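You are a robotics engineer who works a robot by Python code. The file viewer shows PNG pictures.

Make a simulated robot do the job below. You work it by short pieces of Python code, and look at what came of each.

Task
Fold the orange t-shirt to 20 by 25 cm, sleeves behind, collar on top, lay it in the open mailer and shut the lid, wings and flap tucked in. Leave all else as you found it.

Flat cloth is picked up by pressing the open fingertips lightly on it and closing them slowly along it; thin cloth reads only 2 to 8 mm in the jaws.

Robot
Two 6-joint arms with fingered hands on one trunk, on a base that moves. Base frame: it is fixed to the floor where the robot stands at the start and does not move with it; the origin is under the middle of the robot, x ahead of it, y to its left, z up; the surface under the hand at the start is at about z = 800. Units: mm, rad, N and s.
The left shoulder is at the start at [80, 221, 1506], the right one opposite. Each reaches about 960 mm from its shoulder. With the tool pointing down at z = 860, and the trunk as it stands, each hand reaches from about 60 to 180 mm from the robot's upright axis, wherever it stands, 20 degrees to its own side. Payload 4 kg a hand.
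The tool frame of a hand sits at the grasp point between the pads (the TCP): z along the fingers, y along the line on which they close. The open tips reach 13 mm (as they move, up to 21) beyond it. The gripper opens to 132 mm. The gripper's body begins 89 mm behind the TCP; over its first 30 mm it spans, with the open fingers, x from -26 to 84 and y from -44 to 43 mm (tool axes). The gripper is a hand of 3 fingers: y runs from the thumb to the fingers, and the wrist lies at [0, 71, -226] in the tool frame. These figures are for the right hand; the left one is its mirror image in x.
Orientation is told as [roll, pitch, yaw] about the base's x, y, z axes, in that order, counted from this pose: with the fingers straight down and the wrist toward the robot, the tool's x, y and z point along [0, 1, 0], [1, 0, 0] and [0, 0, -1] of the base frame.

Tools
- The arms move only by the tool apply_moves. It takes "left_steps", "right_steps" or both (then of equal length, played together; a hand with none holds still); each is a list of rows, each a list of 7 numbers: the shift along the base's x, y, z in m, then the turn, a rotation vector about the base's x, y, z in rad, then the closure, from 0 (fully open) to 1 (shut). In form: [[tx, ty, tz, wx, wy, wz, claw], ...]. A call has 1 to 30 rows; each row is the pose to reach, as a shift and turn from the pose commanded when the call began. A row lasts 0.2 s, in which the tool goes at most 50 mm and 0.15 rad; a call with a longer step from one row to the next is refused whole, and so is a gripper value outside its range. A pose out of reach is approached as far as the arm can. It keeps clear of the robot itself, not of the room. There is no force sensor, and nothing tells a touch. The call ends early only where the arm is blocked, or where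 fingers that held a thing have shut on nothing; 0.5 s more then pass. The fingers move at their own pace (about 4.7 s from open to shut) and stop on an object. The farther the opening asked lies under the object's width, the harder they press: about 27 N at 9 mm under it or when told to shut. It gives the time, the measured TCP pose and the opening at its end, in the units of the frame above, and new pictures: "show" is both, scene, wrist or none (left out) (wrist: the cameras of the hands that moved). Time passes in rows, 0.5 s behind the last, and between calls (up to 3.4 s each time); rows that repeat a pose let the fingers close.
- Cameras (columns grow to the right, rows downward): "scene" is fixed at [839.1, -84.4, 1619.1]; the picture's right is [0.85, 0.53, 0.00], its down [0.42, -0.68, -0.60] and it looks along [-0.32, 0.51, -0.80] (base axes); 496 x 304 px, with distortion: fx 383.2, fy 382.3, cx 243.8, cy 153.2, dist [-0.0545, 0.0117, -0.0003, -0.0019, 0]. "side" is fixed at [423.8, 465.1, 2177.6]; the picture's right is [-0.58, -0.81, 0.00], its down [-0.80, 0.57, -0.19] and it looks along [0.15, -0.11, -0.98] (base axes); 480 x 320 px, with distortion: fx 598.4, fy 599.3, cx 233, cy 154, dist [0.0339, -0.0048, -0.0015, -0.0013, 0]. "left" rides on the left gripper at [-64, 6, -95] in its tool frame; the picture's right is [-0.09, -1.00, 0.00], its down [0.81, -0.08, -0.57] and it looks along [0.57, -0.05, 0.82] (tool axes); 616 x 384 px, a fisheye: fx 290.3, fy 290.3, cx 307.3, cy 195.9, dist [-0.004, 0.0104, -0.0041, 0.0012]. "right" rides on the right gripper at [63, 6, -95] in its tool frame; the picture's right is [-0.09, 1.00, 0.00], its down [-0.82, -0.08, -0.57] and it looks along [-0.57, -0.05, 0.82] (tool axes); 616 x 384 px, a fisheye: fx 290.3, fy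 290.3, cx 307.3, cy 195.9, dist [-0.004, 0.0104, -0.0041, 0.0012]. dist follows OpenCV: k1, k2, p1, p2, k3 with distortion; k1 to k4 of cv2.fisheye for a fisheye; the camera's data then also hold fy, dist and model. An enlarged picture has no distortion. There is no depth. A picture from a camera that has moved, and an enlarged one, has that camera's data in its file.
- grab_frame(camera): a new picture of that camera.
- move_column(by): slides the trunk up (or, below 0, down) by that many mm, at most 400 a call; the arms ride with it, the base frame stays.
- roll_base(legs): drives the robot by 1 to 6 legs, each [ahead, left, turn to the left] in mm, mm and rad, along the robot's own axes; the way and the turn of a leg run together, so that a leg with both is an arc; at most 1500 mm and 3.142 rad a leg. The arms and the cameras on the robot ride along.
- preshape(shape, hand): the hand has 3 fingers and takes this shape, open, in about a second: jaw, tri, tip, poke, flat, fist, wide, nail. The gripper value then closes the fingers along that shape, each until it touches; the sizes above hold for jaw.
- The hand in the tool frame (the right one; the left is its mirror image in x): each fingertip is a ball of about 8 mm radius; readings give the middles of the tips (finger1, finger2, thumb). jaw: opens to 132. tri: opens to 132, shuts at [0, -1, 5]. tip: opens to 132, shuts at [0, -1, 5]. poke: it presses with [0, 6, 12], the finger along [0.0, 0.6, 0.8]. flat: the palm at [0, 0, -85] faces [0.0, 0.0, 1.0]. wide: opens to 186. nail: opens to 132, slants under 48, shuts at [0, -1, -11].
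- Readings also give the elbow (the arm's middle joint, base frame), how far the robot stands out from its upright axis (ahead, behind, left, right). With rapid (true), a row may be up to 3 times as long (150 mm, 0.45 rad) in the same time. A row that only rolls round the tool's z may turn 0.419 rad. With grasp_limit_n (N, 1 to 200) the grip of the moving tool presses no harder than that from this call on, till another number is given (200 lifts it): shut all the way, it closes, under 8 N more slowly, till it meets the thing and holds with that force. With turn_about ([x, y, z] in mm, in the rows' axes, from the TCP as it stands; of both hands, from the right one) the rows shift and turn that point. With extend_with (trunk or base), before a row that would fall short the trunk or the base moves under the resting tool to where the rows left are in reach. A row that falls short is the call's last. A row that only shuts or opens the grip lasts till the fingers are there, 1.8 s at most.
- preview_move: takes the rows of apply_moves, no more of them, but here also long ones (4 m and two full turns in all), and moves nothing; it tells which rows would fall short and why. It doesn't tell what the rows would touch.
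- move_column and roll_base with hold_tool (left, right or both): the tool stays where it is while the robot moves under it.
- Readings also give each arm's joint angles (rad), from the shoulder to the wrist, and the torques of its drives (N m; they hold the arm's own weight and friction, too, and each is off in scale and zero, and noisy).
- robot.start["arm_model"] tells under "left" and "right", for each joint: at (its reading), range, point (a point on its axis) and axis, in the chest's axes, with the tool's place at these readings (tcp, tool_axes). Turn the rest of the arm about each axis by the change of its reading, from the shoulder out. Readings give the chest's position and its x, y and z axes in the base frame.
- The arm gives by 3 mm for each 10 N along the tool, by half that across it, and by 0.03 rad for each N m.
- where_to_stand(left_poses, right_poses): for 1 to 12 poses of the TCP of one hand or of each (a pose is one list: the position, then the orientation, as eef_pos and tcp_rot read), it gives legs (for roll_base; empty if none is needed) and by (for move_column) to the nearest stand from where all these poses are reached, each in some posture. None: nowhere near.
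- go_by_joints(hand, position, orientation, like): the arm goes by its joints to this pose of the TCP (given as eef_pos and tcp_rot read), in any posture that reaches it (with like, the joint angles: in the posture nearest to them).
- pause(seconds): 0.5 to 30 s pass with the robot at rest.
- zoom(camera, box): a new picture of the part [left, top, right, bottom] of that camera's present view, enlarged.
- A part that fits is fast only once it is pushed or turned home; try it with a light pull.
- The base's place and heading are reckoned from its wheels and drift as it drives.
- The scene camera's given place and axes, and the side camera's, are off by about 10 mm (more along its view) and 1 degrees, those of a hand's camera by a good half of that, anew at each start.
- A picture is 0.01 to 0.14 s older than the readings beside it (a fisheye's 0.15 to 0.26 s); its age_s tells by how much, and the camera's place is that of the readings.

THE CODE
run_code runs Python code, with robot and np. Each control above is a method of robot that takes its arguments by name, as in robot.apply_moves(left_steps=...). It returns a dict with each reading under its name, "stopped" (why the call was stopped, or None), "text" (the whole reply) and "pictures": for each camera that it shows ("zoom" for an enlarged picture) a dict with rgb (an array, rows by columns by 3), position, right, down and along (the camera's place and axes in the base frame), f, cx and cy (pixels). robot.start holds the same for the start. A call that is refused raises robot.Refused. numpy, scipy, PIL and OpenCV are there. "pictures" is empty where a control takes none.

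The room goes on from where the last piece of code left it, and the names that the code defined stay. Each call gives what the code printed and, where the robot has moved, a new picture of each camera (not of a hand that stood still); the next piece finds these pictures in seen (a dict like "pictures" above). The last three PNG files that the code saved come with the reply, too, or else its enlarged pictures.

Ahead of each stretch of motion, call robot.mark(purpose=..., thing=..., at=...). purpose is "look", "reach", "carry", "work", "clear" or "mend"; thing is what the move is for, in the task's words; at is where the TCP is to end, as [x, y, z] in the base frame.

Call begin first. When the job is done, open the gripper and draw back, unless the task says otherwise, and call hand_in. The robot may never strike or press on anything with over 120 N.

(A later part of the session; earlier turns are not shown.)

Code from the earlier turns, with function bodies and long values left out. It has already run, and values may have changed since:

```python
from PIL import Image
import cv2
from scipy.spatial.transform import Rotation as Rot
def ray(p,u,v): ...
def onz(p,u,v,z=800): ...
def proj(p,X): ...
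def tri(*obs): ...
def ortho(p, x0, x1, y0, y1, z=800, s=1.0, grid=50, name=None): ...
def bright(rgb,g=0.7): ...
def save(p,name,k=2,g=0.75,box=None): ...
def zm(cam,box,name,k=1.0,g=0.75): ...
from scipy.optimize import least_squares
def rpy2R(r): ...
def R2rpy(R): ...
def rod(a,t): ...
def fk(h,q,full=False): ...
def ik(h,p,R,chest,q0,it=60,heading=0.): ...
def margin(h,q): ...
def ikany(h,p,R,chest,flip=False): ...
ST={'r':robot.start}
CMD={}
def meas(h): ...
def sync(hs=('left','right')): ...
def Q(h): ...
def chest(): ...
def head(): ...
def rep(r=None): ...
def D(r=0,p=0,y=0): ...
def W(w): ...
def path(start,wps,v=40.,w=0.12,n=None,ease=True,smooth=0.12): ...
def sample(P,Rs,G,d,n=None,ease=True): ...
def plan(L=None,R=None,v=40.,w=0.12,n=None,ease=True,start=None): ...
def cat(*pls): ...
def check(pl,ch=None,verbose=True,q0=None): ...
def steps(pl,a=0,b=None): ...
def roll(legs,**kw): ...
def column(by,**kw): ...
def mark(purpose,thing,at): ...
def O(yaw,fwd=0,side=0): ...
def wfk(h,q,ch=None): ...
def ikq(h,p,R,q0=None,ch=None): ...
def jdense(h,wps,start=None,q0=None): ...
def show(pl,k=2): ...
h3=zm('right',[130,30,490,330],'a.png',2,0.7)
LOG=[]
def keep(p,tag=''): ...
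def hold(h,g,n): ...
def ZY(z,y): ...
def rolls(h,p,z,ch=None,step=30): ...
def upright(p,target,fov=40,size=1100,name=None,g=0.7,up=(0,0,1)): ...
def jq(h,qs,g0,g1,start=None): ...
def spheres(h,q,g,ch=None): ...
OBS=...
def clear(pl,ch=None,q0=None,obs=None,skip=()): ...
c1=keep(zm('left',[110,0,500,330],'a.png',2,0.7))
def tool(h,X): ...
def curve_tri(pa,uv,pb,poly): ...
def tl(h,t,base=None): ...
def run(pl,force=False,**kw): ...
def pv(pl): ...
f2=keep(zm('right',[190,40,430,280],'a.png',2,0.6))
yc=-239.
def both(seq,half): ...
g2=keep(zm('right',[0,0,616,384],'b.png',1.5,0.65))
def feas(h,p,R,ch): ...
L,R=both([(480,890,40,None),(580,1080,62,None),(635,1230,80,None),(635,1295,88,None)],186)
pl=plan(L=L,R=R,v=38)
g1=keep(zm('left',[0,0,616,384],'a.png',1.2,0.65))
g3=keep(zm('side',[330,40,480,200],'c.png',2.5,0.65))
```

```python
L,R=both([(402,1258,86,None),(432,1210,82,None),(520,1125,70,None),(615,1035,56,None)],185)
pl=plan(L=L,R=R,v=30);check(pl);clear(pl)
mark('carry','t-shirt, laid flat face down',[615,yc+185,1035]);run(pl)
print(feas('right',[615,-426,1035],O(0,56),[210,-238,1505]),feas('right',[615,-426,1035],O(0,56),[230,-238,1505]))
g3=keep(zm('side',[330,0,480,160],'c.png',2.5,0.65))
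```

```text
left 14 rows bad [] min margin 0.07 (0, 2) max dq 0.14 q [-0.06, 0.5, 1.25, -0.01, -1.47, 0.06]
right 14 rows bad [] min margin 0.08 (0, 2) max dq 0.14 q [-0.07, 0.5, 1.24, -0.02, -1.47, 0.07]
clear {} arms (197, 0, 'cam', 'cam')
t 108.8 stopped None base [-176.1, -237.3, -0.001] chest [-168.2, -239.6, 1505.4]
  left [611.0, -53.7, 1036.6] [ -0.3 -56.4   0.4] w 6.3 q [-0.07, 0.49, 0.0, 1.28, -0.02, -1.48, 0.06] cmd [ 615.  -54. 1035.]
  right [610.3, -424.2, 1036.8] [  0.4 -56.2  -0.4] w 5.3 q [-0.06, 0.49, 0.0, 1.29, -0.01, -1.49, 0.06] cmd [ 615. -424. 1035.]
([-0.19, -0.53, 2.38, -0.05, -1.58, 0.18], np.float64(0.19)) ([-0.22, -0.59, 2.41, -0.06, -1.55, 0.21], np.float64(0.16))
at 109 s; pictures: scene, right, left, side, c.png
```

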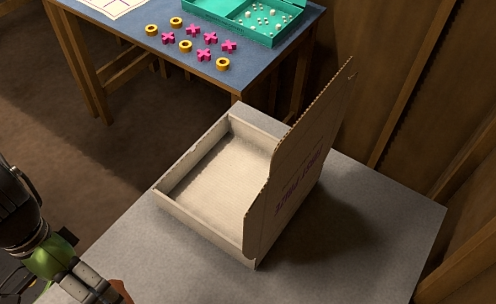

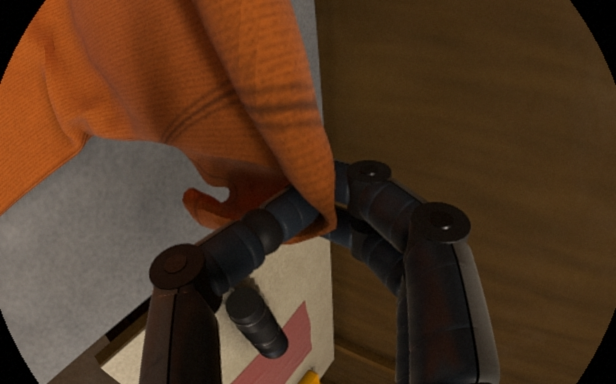

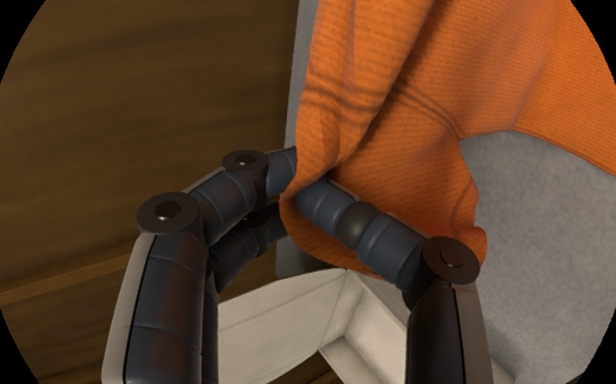

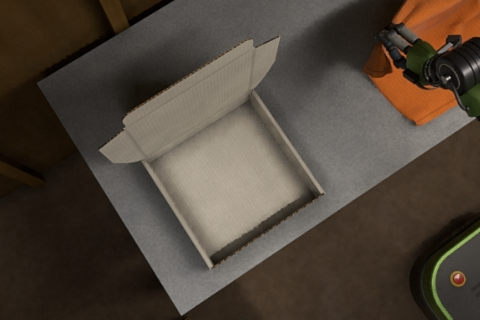

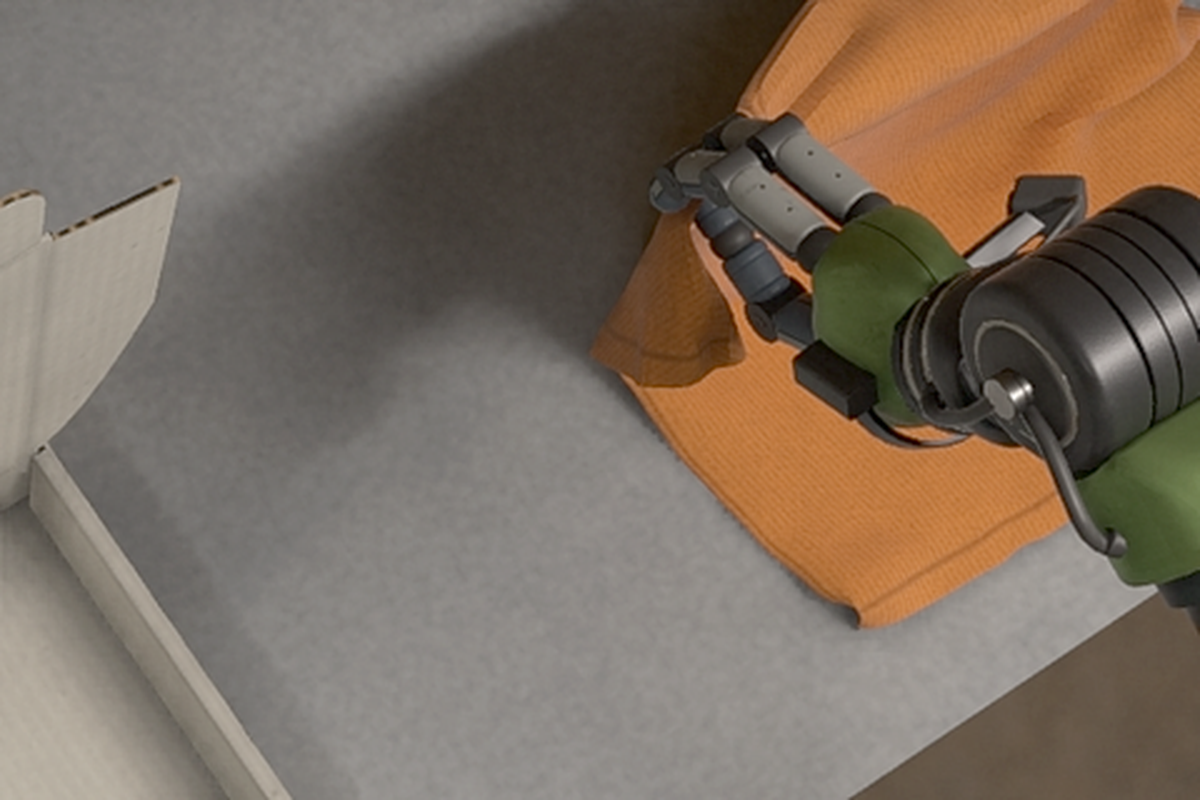

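```python
print(onz(g3,860/2.5,625/2.5,803))
mark('carry','t-shirt, laid flat face down',[612,-54,1036]);r=roll([[410,0,0]],hold_tool='both');print(r['text'][-600:])
g3=keep(zm('side',[330,0,480,160],'c.png',2.5,0.65))
```

```text
[444.8 -79.5 803. ]
t 117.7 stopped None base [235.2, -243.0, 0.007] chest [230.2, -239.1, 1505.4]
  left [603.5, -55.0, 1038.1] [ -0.3 -56.5   0.3] w 6.3 q [-0.25, -0.64, 0.0, 2.44, -0.07, -1.52, 0.24] cmd [ 603.5  -55.  1038.1]
  right [602.7, -425.3, 1038.0] [  0.4 -56.3  -0.4] w 5.3 q [-0.23, -0.64, 0.0, 2.44, -0.06, -1.52, 0.23] cmd [ 602.7 -425.3 1038. ]
s: [602.7, -425.3, 1038.0]
right_tcp_rot: [0.007, -0.983, -0.007]
right_grip_width: 5.3
right_shape: jaw
right_fingertips: [[12.4, 5.6, 3.0], [-11.3, 6.9, 2.7], [-0.4, -4.0, 0.8]]
right_joint angles: [-0.23, -0.642, 0.0, 2.44, -0.061, -1.52, 0.23]
right_joint torques: [0.11, -2.63, -0.06, 10.03, -0.28, 0.29, 0.07]
right_elbow: [122.0, -505.0, 1183.0]
trunk travel left (down, up): [-758.0, 82.0]
robot x, y, heading: [235.2, -243.0, 0.007]
stands out: [390.0, 290.0, 330.0, 330.0]
chest position: [230.2, -239.1, 1505.4]
chest axes: [[1.0, 0.0029, 0.0002], [-0.0029, 1.0, 0.0], [-0.0002, 0.0, 1.0]]
at 118 s; pictures: scene, right, left, side, c.png
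```

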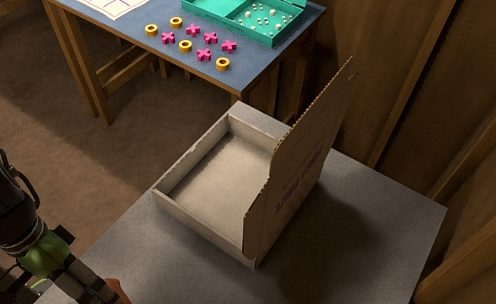

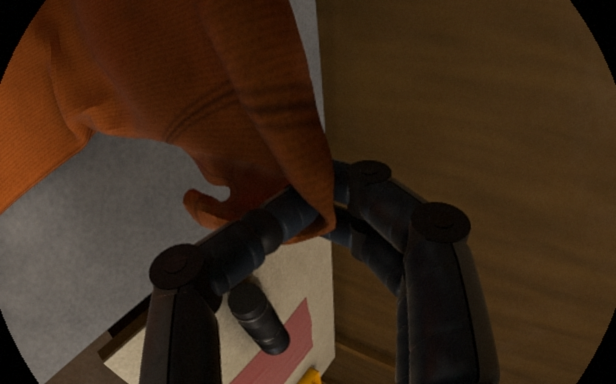

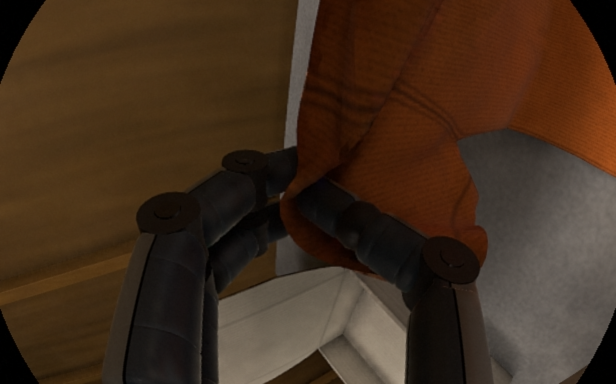

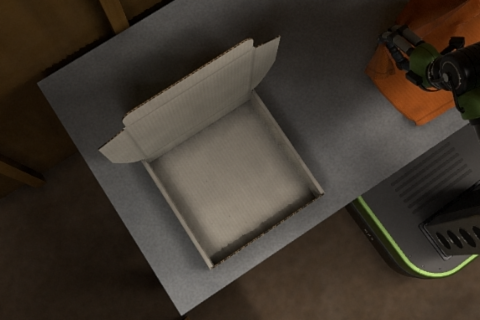

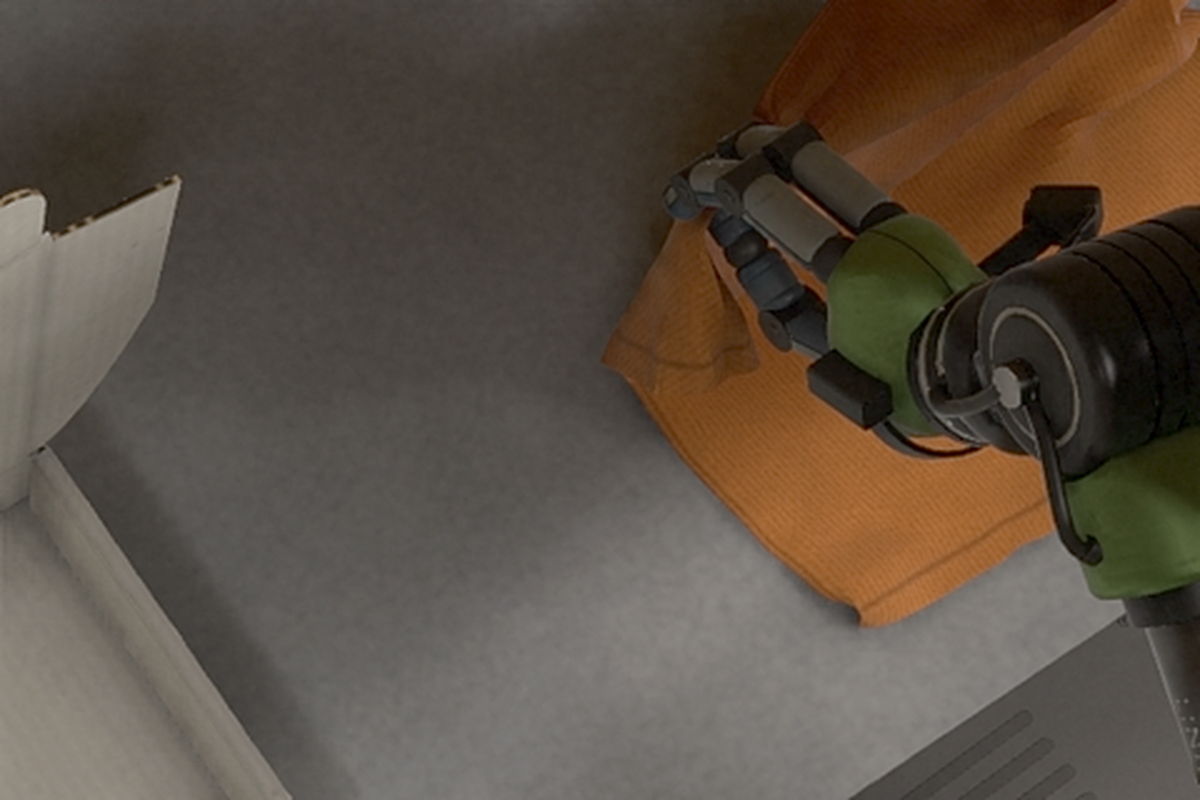

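```python
yc=-240.
L,R=both([(700,975,44,None),(790,905,32,None),(850,860,26,None),(880,826,23,None)],186)
pl=plan(L=L,R=R,v=28);check(pl);clear(pl)
mark('carry','t-shirt, laid flat face down',[880,yc+186,826]);run(pl)
g1=keep(zm('left',[0,0,616,384],'a.png',1.5,0.55))
g2=keep(zm('right',[0,0,616,384],'b.png',1.5,0.55))
g3=keep(zm('side',[260,0,480,140],'c.png',2.5,0.6))
```

```text
left 15 rows bad [] min margin 0.16 (0, 2) max dq 0.22 q [-0.07, 0.62, 0.57, 0.02, -1.49, 0.06]
right 15 rows bad [] min margin 0.15 (0, 2) max dq 0.21 q [-0.06, 0.6, 0.61, 0.02, -1.51, 0.06]
clear {('left', 'table'): (11, 14, 'tip'), ('left', 'lid'): (106, 8, 'wrist'), ('left', 'wall'): (95, 14, 'wrist'), ('right', 'table'): (11, 14, 'tip'), ('right', 'wall'): (95, 14, 'wrist')} arms (199, 1, 'cam', 'cam')
t 122.2 stopped None base [235.1, -243.1, 0.007] chest [235.2, -239.1, 1505.4]
  left [880.9, -54.3, 825.3] [  0.2 -23.1   0. ] w 6.3 q [-0.07, 0.57, 0.0, 0.66, 0.02, -1.53, 0.07] cmd [880. -54. 826.]
  right [880.6, -425.6, 825.5] [  0.  -23.2  -0.2] w 5.3 q [-0.06, 0.56, 0.0, 0.69, 0.02, -1.54, 0.06] cmd [ 880. -426.  826.]
at 122 s; pictures: scene, right, left, side, a.png, b.png, c.png
```

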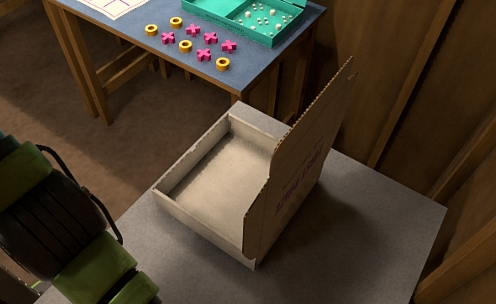

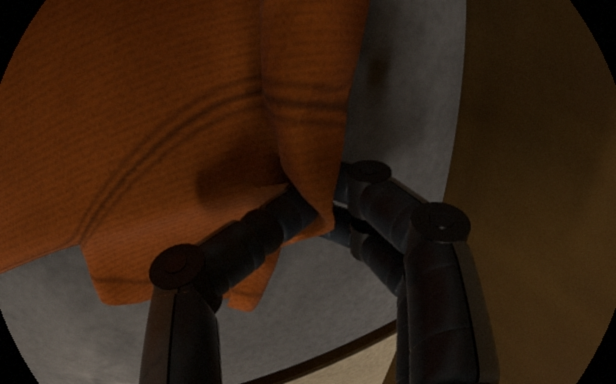

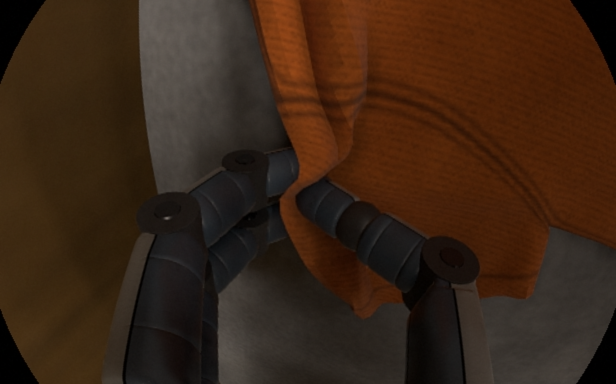

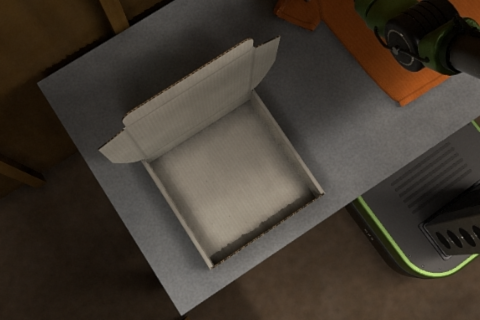

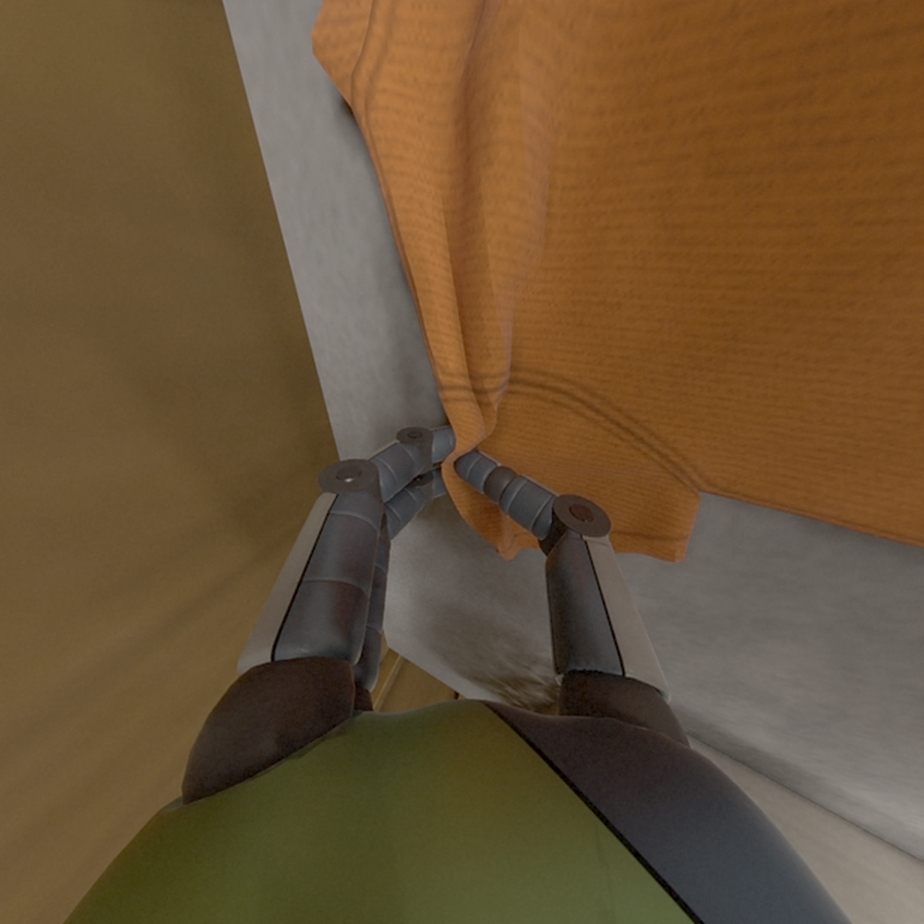

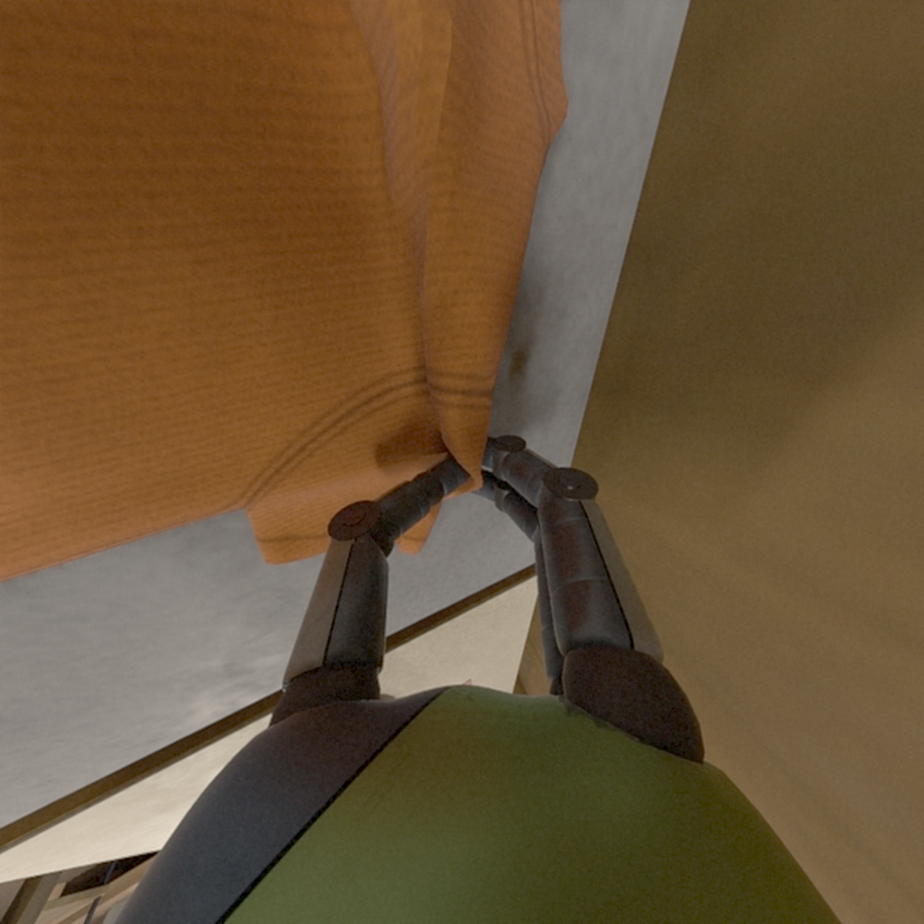

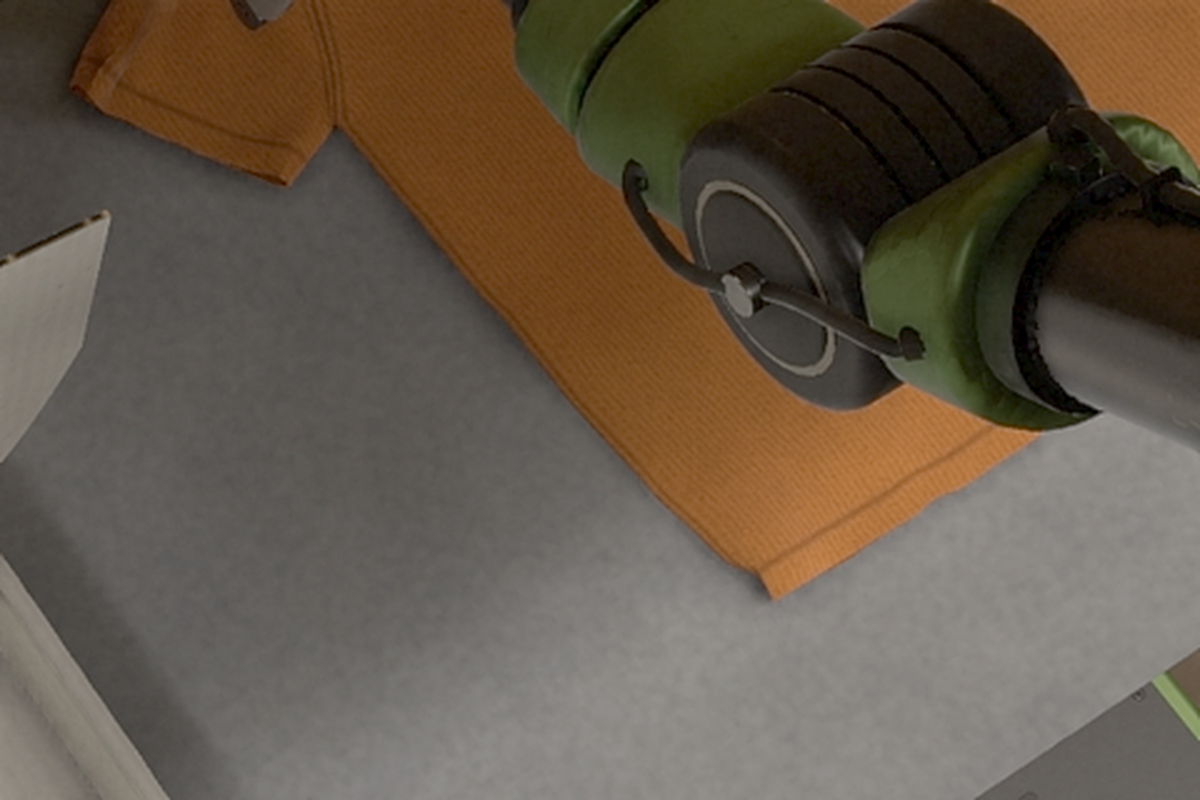

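```python
for nm,p,uv in [('L armpit',g1,(700,492)),('L cuff low',g1,(685,560)),('L cuff top',g1,(508,558)),('L neck',g1,(312,40)),('R armpit',g2,(245,508)),('R cuff low',g2,(268,563)),('R cuff top',g2,(412,553)),('R neck',g2,(567,105))]:
    print(nm,onz(p,uv[0]/1.5,uv[1]/1.5,803))
for nm,uv in [('hem',(775,600)),('hem2',(1035,435)),('armpit',(337,128)),('cuff low',(288,186)),('cuff top',(72,88))]:
    print('side',nm,onz(g3,uv[0]/2.5,uv[1]/2.5,803))
ortho(g1,600,1050,-300,200,803,2,name='a.png');ortho(g2,600,1050,-700,-200,803,2,name='b.png')
```

```text
L armpit [772.  -59.6 803. ]
L cuff low [753.6 -17.6 803. ]
L cuff top [838.6  44.3 803. ]
L neck [ 960.3 -188.6  803. ]
R armpit [ 773.2 -430.9  803. ]
R cuff low [ 761.6 -471.2  803. ]
R cuff top [ 836.7 -515.7  803. ]
R neck [ 944.  -305.1  803. ]
side hem [498.9 -80.3 803. ]
side hem2 [ 491.2 -219.6  803. ]
side armpit [782.8 -57.3 803. ]
side cuff low [773.6 -23.  803. ]
side cuff top [866.8  27.6 803. ]
at 122 s; pictures: a.png, b.png
```

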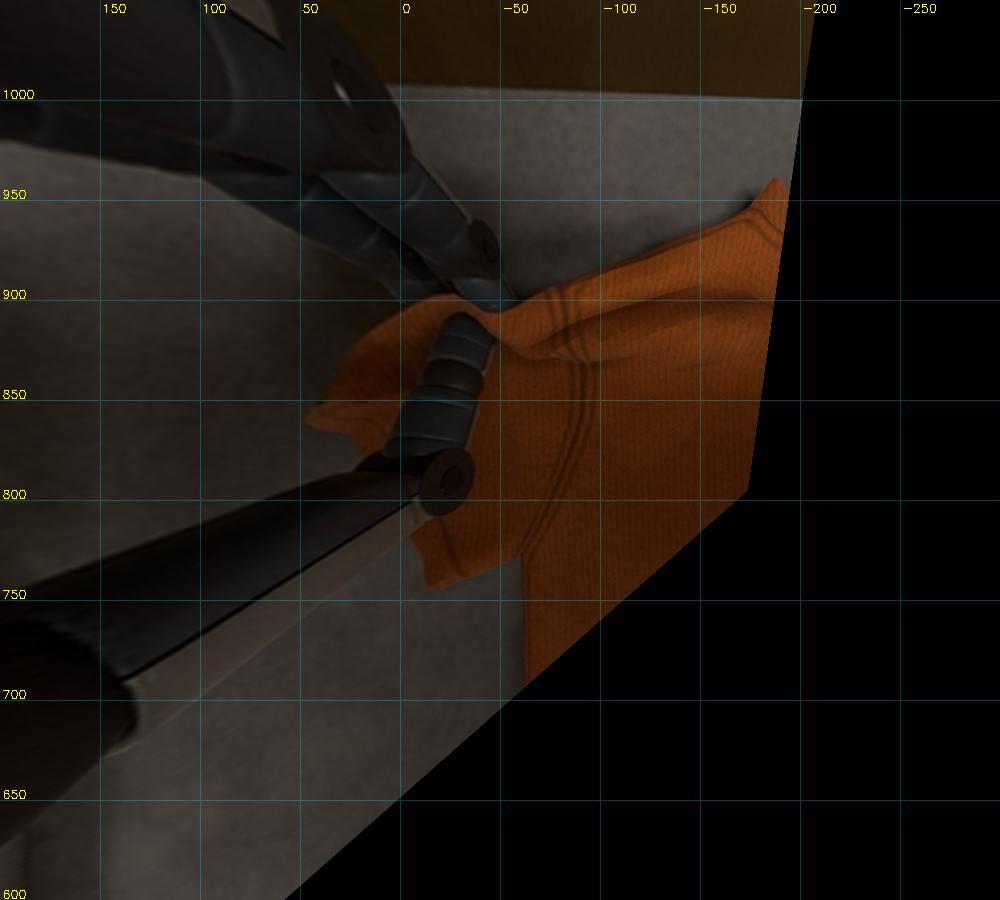

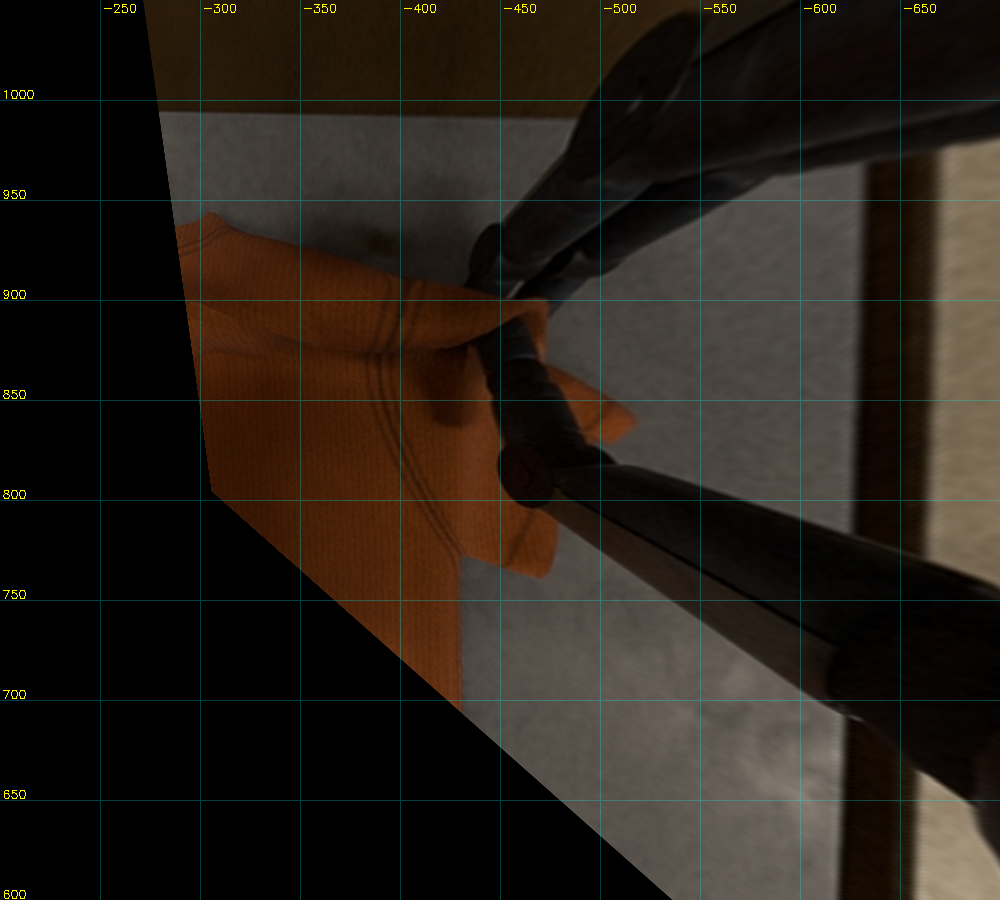

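```python
def camtool(p,pose):
    tp,R=pose;return R.T@(p['position']-tp),R.T@np.stack([p['right'],p['down'],p['along']],1)
CT={'right':camtool(robot.start['pictures']['right'],(np.array(robot.start['right_eef_pos']),rpy2R(robot.start['right_tcp_rot']))),
    'left':camtool(robot.start['pictures']['left'],(np.array(robot.start['left_eef_pos']),rpy2R(robot.start['left_tcp_rot'])))}
print(CT)
def toolcam(p,h,x=np.zeros(6)):
    c,A=CT[h];A=A@Rot.from_rotvec(x[3:]).as_matrix()
    return {**p,'position':c+x[:3],'right':A[:,0],'down':A[:,1],'along':A[:,2]}
def ballpts(cam,C,r=8.):
    a=C-cam['position'];d=np.linalg.norm(a);a/=d;u=np.cross(a,[1,0,0.3]);u/=np.linalg.norm(u);v=np.cross(a,u)
    t=np.linspace(0,2*np.pi,60)[:,None];return proj(cam,C+r*(np.cos(t)*u+np.sin(t)*v))
TIPS={'right':[(f2,[[11.5,23.0,4.8],[-12.9,22.9,4.8],[-0.2,-23.7,4.3]],[(832,700),(830,900),(365,838)],2),
               (h3,[[12.0,34.6,4.8],[-11.8,34.9,5.2],[0.1,-36.5,3.9]],[(828,610),(818,728),(386,706)],2),
               (robot.start['pictures']['right'],robot.start['right_fingertips'],[(1415,486),(1382,610),(464,630)],3)],
      'left':[(c1,[[-12.7,34.4,4.4],[12.1,33.7,4.7],[0.5,-34.9,4.7]],[(448,657),(456,759),(812,741)],2),
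              (robot.start['pictures']['left'],robot.start['left_fingertips'],[(139,153),(151,196),(470,203)],1)]}
CAL={}
for h in TIPS:
    def res(x):
        r=[]
        for p,T,uv,k in TIPS[h]:
            r+=list(((proj(toolcam(p,h,x),T)-np.array(uv)/k+0.5*(k-1)/k)/p['f']*115/0.5).ravel())
        return np.r_[r,x[:3]/5,x[3:]/0.008]
    s=least_squares(res,np.zeros(6));CAL[h]=s.x;print(h,s.x[:3],np.degrees(s.x[3:]).round(2).tolist(),'res',np.abs(s.fun[:-6]).max())
ims=[]
for h in TIPS:
    for p,T,uv,k in TIPS[h][:3]:
        im=cv2.resize(bright(p['rgb'],0.6),None,fx=2,fy=2,interpolation=cv2.INTER_CUBIC)
        for t in T: cv2.polylines(im,[(ballpts(toolcam(p,h,CAL[h]),np.array(t))*2+0.5).round().astype(np.int32)],True,(0,255,0),1)
        c=int(np.mean([u[1] for u in uv])/k*2);ims.append(im[max(0,c-200):c+200][:400])
Image.fromarray(np.vstack(ims[:3])).save('a.png');Image.fromarray(np.vstack(ims[3:])).save('b.png')
```

```text
{'right': (array([ 63.1,   5.1, -94.3]), array([[-0.1, -0.8, -0.6],
       [ 1. , -0.1, -0.1],
       [-0. , -0.6,  0.8]])), 'left': (array([-62.5,   5.8, -94.6]), array([[-0.1,  0.8,  0.6],
       [-1. , -0.1, -0.1],
       [ 0. , -0.6,  0.8]]))}
right [ 8.3  1.  -2.5] [0.09, 0.12, 0.0] res 2.1851280568357243
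left [-3.5  1.1  0.3] [-0.13, -0.23, -0.19] res 2.6079199931010515
at 122 s; pictures: a.png, b.png
```

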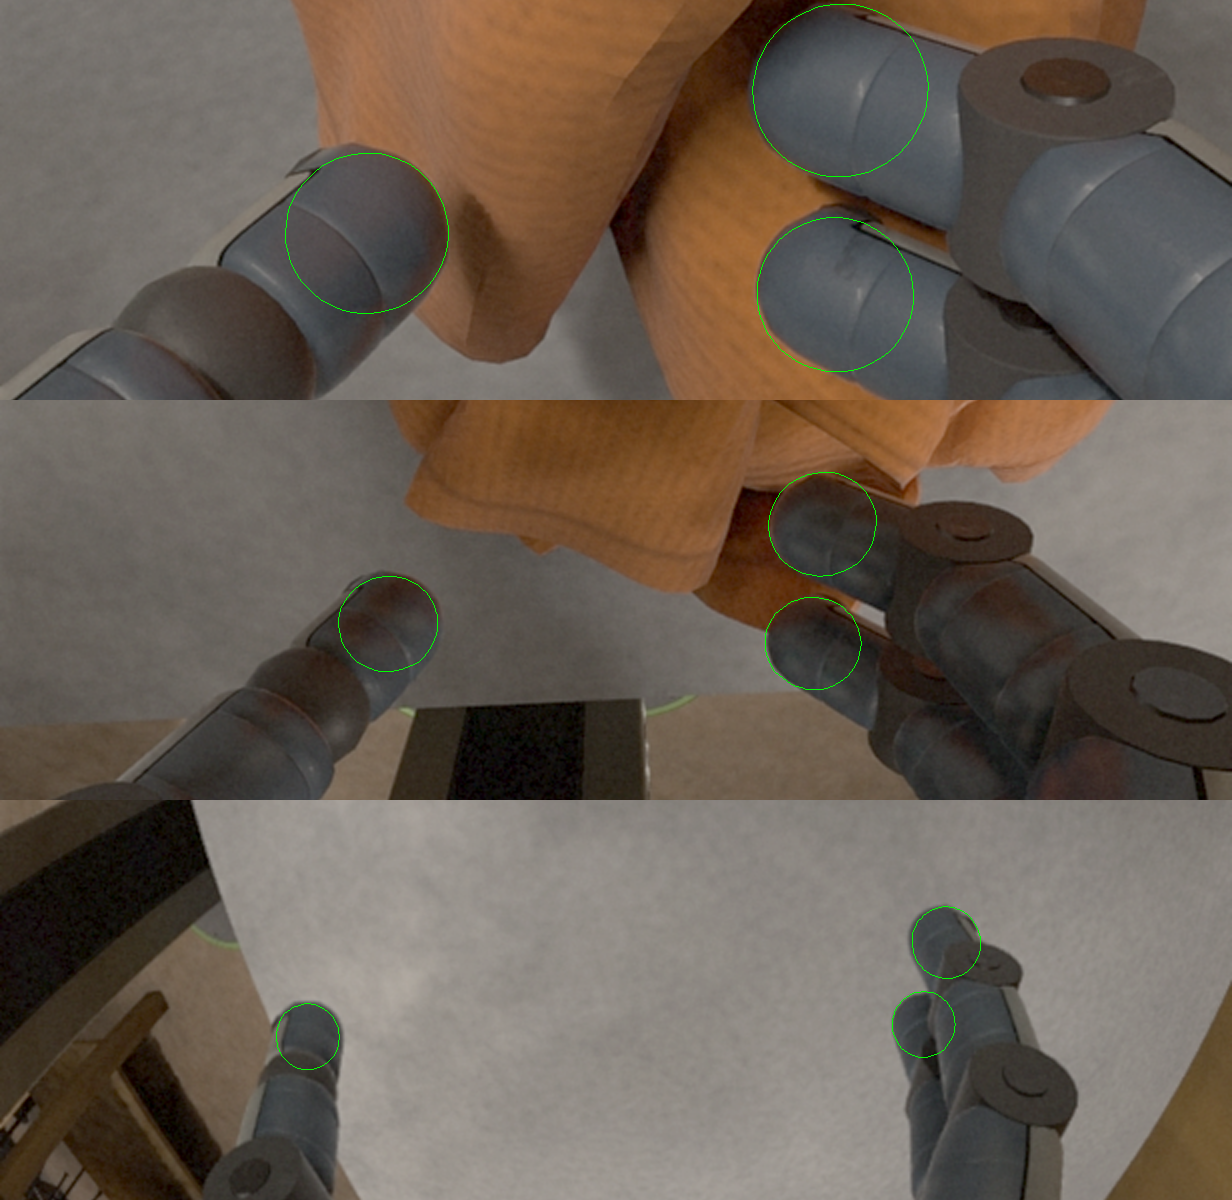

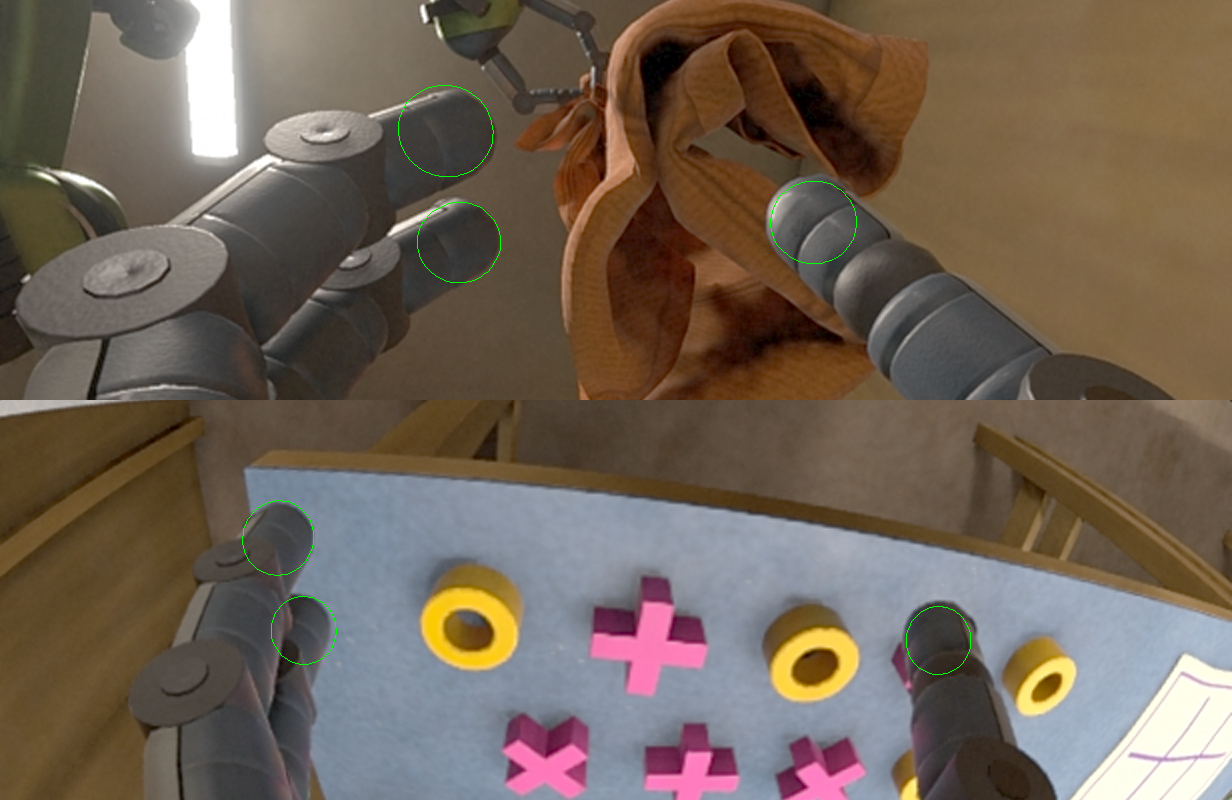

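```python
def fix(p,h):
    c,A=CT[h];x=CAL[h];B=np.stack([p['right'],p['down'],p['along']],1);Rt=B@A.T
    B2=B@Rot.from_rotvec(x[3:]).as_matrix()
    return {**p,'position':p['position']+Rt@x[:3],'right':B2[:,0],'down':B2[:,1],'along':B2[:,2],'raw':{k:v for k,v in p.items() if k!='rgb'},'hand':h}
def zm(cam,box,name,k=1.0,g=0.65):
    p=robot.zoom(camera=cam,box=[int(b) for b in box])['pictures']['zoom']
    if cam in CAL: p=fix(p,cam)
    if name: save(p,name,k,g)
    LOG.append((cam,p,{h:meas(h) for h in CMD},ST['r']['robot x, y, heading']))
    return p
def sim(L,R,ch,v=30,gl=0.8):
    st={'left':[(np.array(L[0][0],float),L[0][1],gl)],'right':[(np.array(R[0][0],float),R[0][1],gl)]}
    q0={h:ikq(h,st[h][0][0],st[h][0][1],q0=np.array([0,0.4,1.2,0,-1.4,0]),ch=ch) for h in st}
    if any(q is None for q in q0.values()): print('start infeasible',q0);return
    print('  q0',{h:np.round(q,2).tolist() for h,q in q0.items()})
    pl=plan(L=L[1:],R=R[1:],start=st,v=v);check(pl,ch=ch,q0=q0);clear(pl,ch=ch,q0=q0,obs={k:OBS[k] for k in('lid','box','wall')})
for ch in ([235,-240,1505],[235,-240,1440],[290,-240,1470]):
    print('CH',ch)
    f=22
    print(' fold right side')
    sim([([505,-400,812],O(90,0),None),([505,-345,870],O(90,0),None),([505,-290,825],O(90,0),None)],
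        [([838,-508,812],O(-90,f),None),([838,-345,950],O(-90,f),None),([838,-180,825],O(-90,f),None)],ch)
    print(' cross')
    sim([([915,-160,812],O(90,25),None),([690,-160,1020],O(90,25),None),([460,-160,840],O(90,0),None)],
        [([915,-325,812],O(-90,25),None),([690,-325,1020],O(-90,25),None),([460,-325,840],O(-90,0),None)],ch)
```

```text
CH [235, -240, 1505]
 fold right side
  q0 {'left': [-1.02, -0.01, 1.42, 0.48, -0.85, 2.37], 'right': [0.27, 0.27, 1.01, 0.82, -1.26, 0.91]}
left 17 rows bad [] min margin 0.63 (3, 5) max dq 0.04 q [-0.81, -0.25, 1.69, 0.57, -0.98, 2.16]
right 17 rows bad [] min margin 0.68 (7, 4) max dq 0.11 q [-0.44, 0.37, 0.9, 0.71, -0.77, 1.48]
clear {} arms (29, 16, 'wrist', 'fore')
 cross
  q0 {'left': [-0.14, 0.54, 0.57, 0.94, -0.83, 0.98], 'right': [-0.12, 0.52, 0.61, 0.92, -0.84, 1.0]}
left 22 rows bad [] min margin 0.41 (11, 2) max dq 0.21 q [-0.44, -0.55, 1.94, 0.7, -1.15, 1.79]
right 22 rows bad [] min margin 0.40 (11, 2) max dq 0.20 q [-0.42, -0.56, 1.94, 0.69, -1.15, 1.78]
clear {('left', 'wall'): (76, 0, 'cam'), ('right', 'wall'): (76, 0, 'cam')} arms (52, 21, 'fing', 'fing')
CH [235, -240, 1440]
 fold right side
  q0 {'left': [-1.02, -0.04, 1.65, 0.41, -1.02, 2.47], 'right': [0.27, 0.21, 1.29, 0.78, -1.41, 1.08]}
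left 17 rows bad [] min margin 0.53 (0, 5) max dq 0.04 q [-0.81, -0.28, 1.9, 0.52, -1.14, 2.27]
right 17 rows bad [] min margin 0.53 (7, 4) max dq 0.09 q [-0.44, 0.31, 1.2, 0.59, -0.95, 1.66]
clear {} arms (15, 16, 'wrist', 'fore')
 cross
  q0 {'left': [-0.14, 0.41, 0.99, 0.77, -1.03, 1.26], 'right': [-0.12, 0.39, 1.02, 0.76, -1.04, 1.26]}
left 22 rows bad [] min margin 0.26 (12, 2) max dq 0.16 q [-0.44, -0.59, 2.15, 0.66, -1.29, 1.9]
right 22 rows bad [] min margin 0.25 (12, 2) max dq 0.16 q [-0.42, -0.6, 2.15, 0.65, -1.29, 1.9]
clear {('left', 'wall'): (76, 0, 'cam'), ('right', 'wall'): (76, 0, 'cam')} arms (52, 21, 'fing', 'fing')
CH [290, -240, 1470]
 fold right side
  q0 {'left': [-1.16, -0.1, 1.62, 0.35, -0.89, 2.59], 'right': [0.3, 0.08, 1.37, 0.79, -1.4, 1.01]}
left 17 rows bad [] min margin 0.41 (0, 5) max dq 0.04 q [-0.97, -0.36, 1.88, 0.47, -0.97, 2.38]
right 17 rows bad [] min margin 0.58 (7, 4) max dq 0.09 q [-0.5, 0.18, 1.29, 0.58, -0.89, 1.69]
clear {} arms (27, 16, 'wrist', 'fore')
 cross
  q0 {'left': [-0.16, 0.25, 1.13, 0.77, -1.0, 1.26], 'right': [-0.14, 0.24, 1.15, 0.77, -1.01, 1.26]}
left 22 rows bad [] min margin 0.20 (11, 2) max dq 0.15 q [-0.64, -0.71, 2.11, 0.65, -1.04, 1.97]
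right 22 rows bad [] min margin 0.20 (11, 2) max dq 0.15 q [-0.62, -0.72, 2.11, 0.65, -1.04, 1.97]
clear {('left', 'wall'): (76, 0, 'cam'), ('right', 'wall'): (76, 0, 'cam')} arms (52, 21, 'fing', 'fing')
at 122 s; pictures: none, as the robot has not moved
```

```python
L,R=both([(888,830,23,W(30))],186)
p1=plan(L=L,R=R,n=5,ease=False)
L,R=both([(897,880,25,W(32))],186)
p2=plan(L=L,R=R,v=25,start=p1,ease=False)
qa={h:ik(h,p2[h][-1][0],p2[h][-1][1],chest(),Q(h),heading=head())[0] for h in p2}
p3=plan(L=jdense('left',[([700,-170,930],O(45,18),W(30)),([510,-385,900],O(90,0),W(28))],start=p2['left'][-1],q0=qa['left']),
        R=jdense('right',[([870,-480,915],O(-45,25),W(30)),([838,-495,900],O(-90,22),W(28))],start=p2['right'][-1],q0=qa['right']),v=38,w=0.13,start=p2)
pl=cat(p1,p2,p3);check(pl);clear(pl);pv(pl);print(min(p[2] for p,_,_ in p3['left']),min(p[2] for p,_,_ in p3['right']))
```

```text
left 25 rows bad [] min margin 0.20 (15, 4) max dq 0.20 q [-0.98, -0.07, 1.74, 0.42, -1.1, 2.47]
right 25 rows bad [] min margin 0.26 (15, 4) max dq 0.12 q [0.24, 0.19, 1.38, 0.77, -1.44, 1.15]
clear {('left', 'table'): (9, 4, 'tip'), ('left', 'lid'): (109, 4, 'fore'), ('left', 'wall'): (83, 7, 'fing'), ('right', 'table'): (9, 4, 'tip'), ('right', 'wall'): (83, 7, 'fing')} arms (57, 24, 'wrist', 'upper')
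['every row is in reach']
880.2151137432784 881.2082101132033
at 122 s; pictures: scene, side
```

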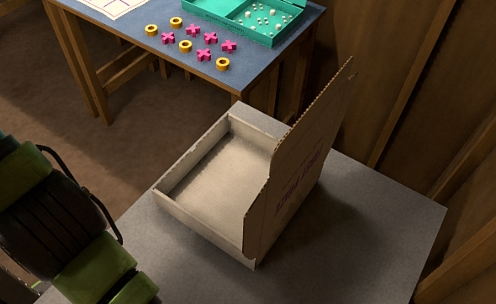

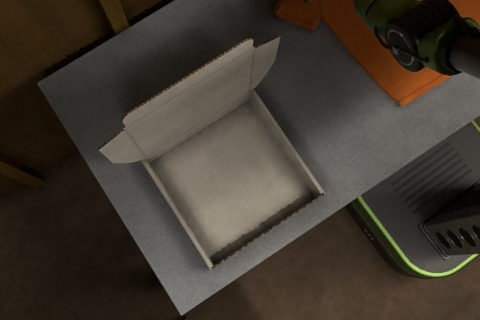

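```python
p3=plan(L=jdense('left',[([700,-170,950],O(45,22),W(30)),([510,-375,950],O(90,3),W(28))],start=p2['left'][-1],q0=qa['left']),
        R=jdense('right',[([875,-470,935],O(-45,28),W(30)),([850,-480,965],O(-90,22),W(28))],start=p2['right'][-1],q0=qa['right']),v=38,w=0.13,start=p2)
pl=cat(p1,p2,p3);check(pl);clear(pl)
mark('reach','right sleeve and hem corner of the t-shirt',[850,-480,965]);run(pl)
k1=zm('left',[0,0,616,384],'a.png',1.5,0.55)
k2=zm('right',[0,0,616,384],'b.png',1.5,0.55)
k3=zm('side',[260,0,480,140],'c.png',2.5,0.6)
```

```text
left 25 rows bad [] min margin 0.21 (15, 4) max dq 0.21 q [-1.0, -0.1, 1.92, 0.35, -1.21, 2.52]
right 25 rows bad [] min margin 0.26 (15, 4) max dq 0.12 q [0.2, 0.22, 1.54, 0.75, -1.55, 1.3]
clear {('left', 'table'): (9, 4, 'tip'), ('left', 'lid'): (109, 4, 'fore'), ('left', 'wall'): (83, 7, 'fing'), ('right', 'table'): (9, 4, 'tip'), ('right', 'wall'): (83, 9, 'fing')} arms (40, 24, 'flange', 'upper')
t 128.5 stopped None base [235.1, -243.1, 0.007] chest [233.1, -240.1, 1505.4]
  left [510.2, -375.4, 950.2] [-2.8  0.1 90. ] w 26.1 q [-0.99, -0.1, 0.0, 1.92, 0.35, -1.21, 2.52] cmd [ 510. -375.  950.]
  right [849.9, -480.6, 964.4] [ 21.8   0.  -89.9] w 27.4 q [0.2, 0.22, 0.0, 1.54, 0.76, -1.56, 1.3] cmd [ 850. -480.  965.]
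at 129 s; pictures: scene, right, left, side, a.png, b.png, c.png
```

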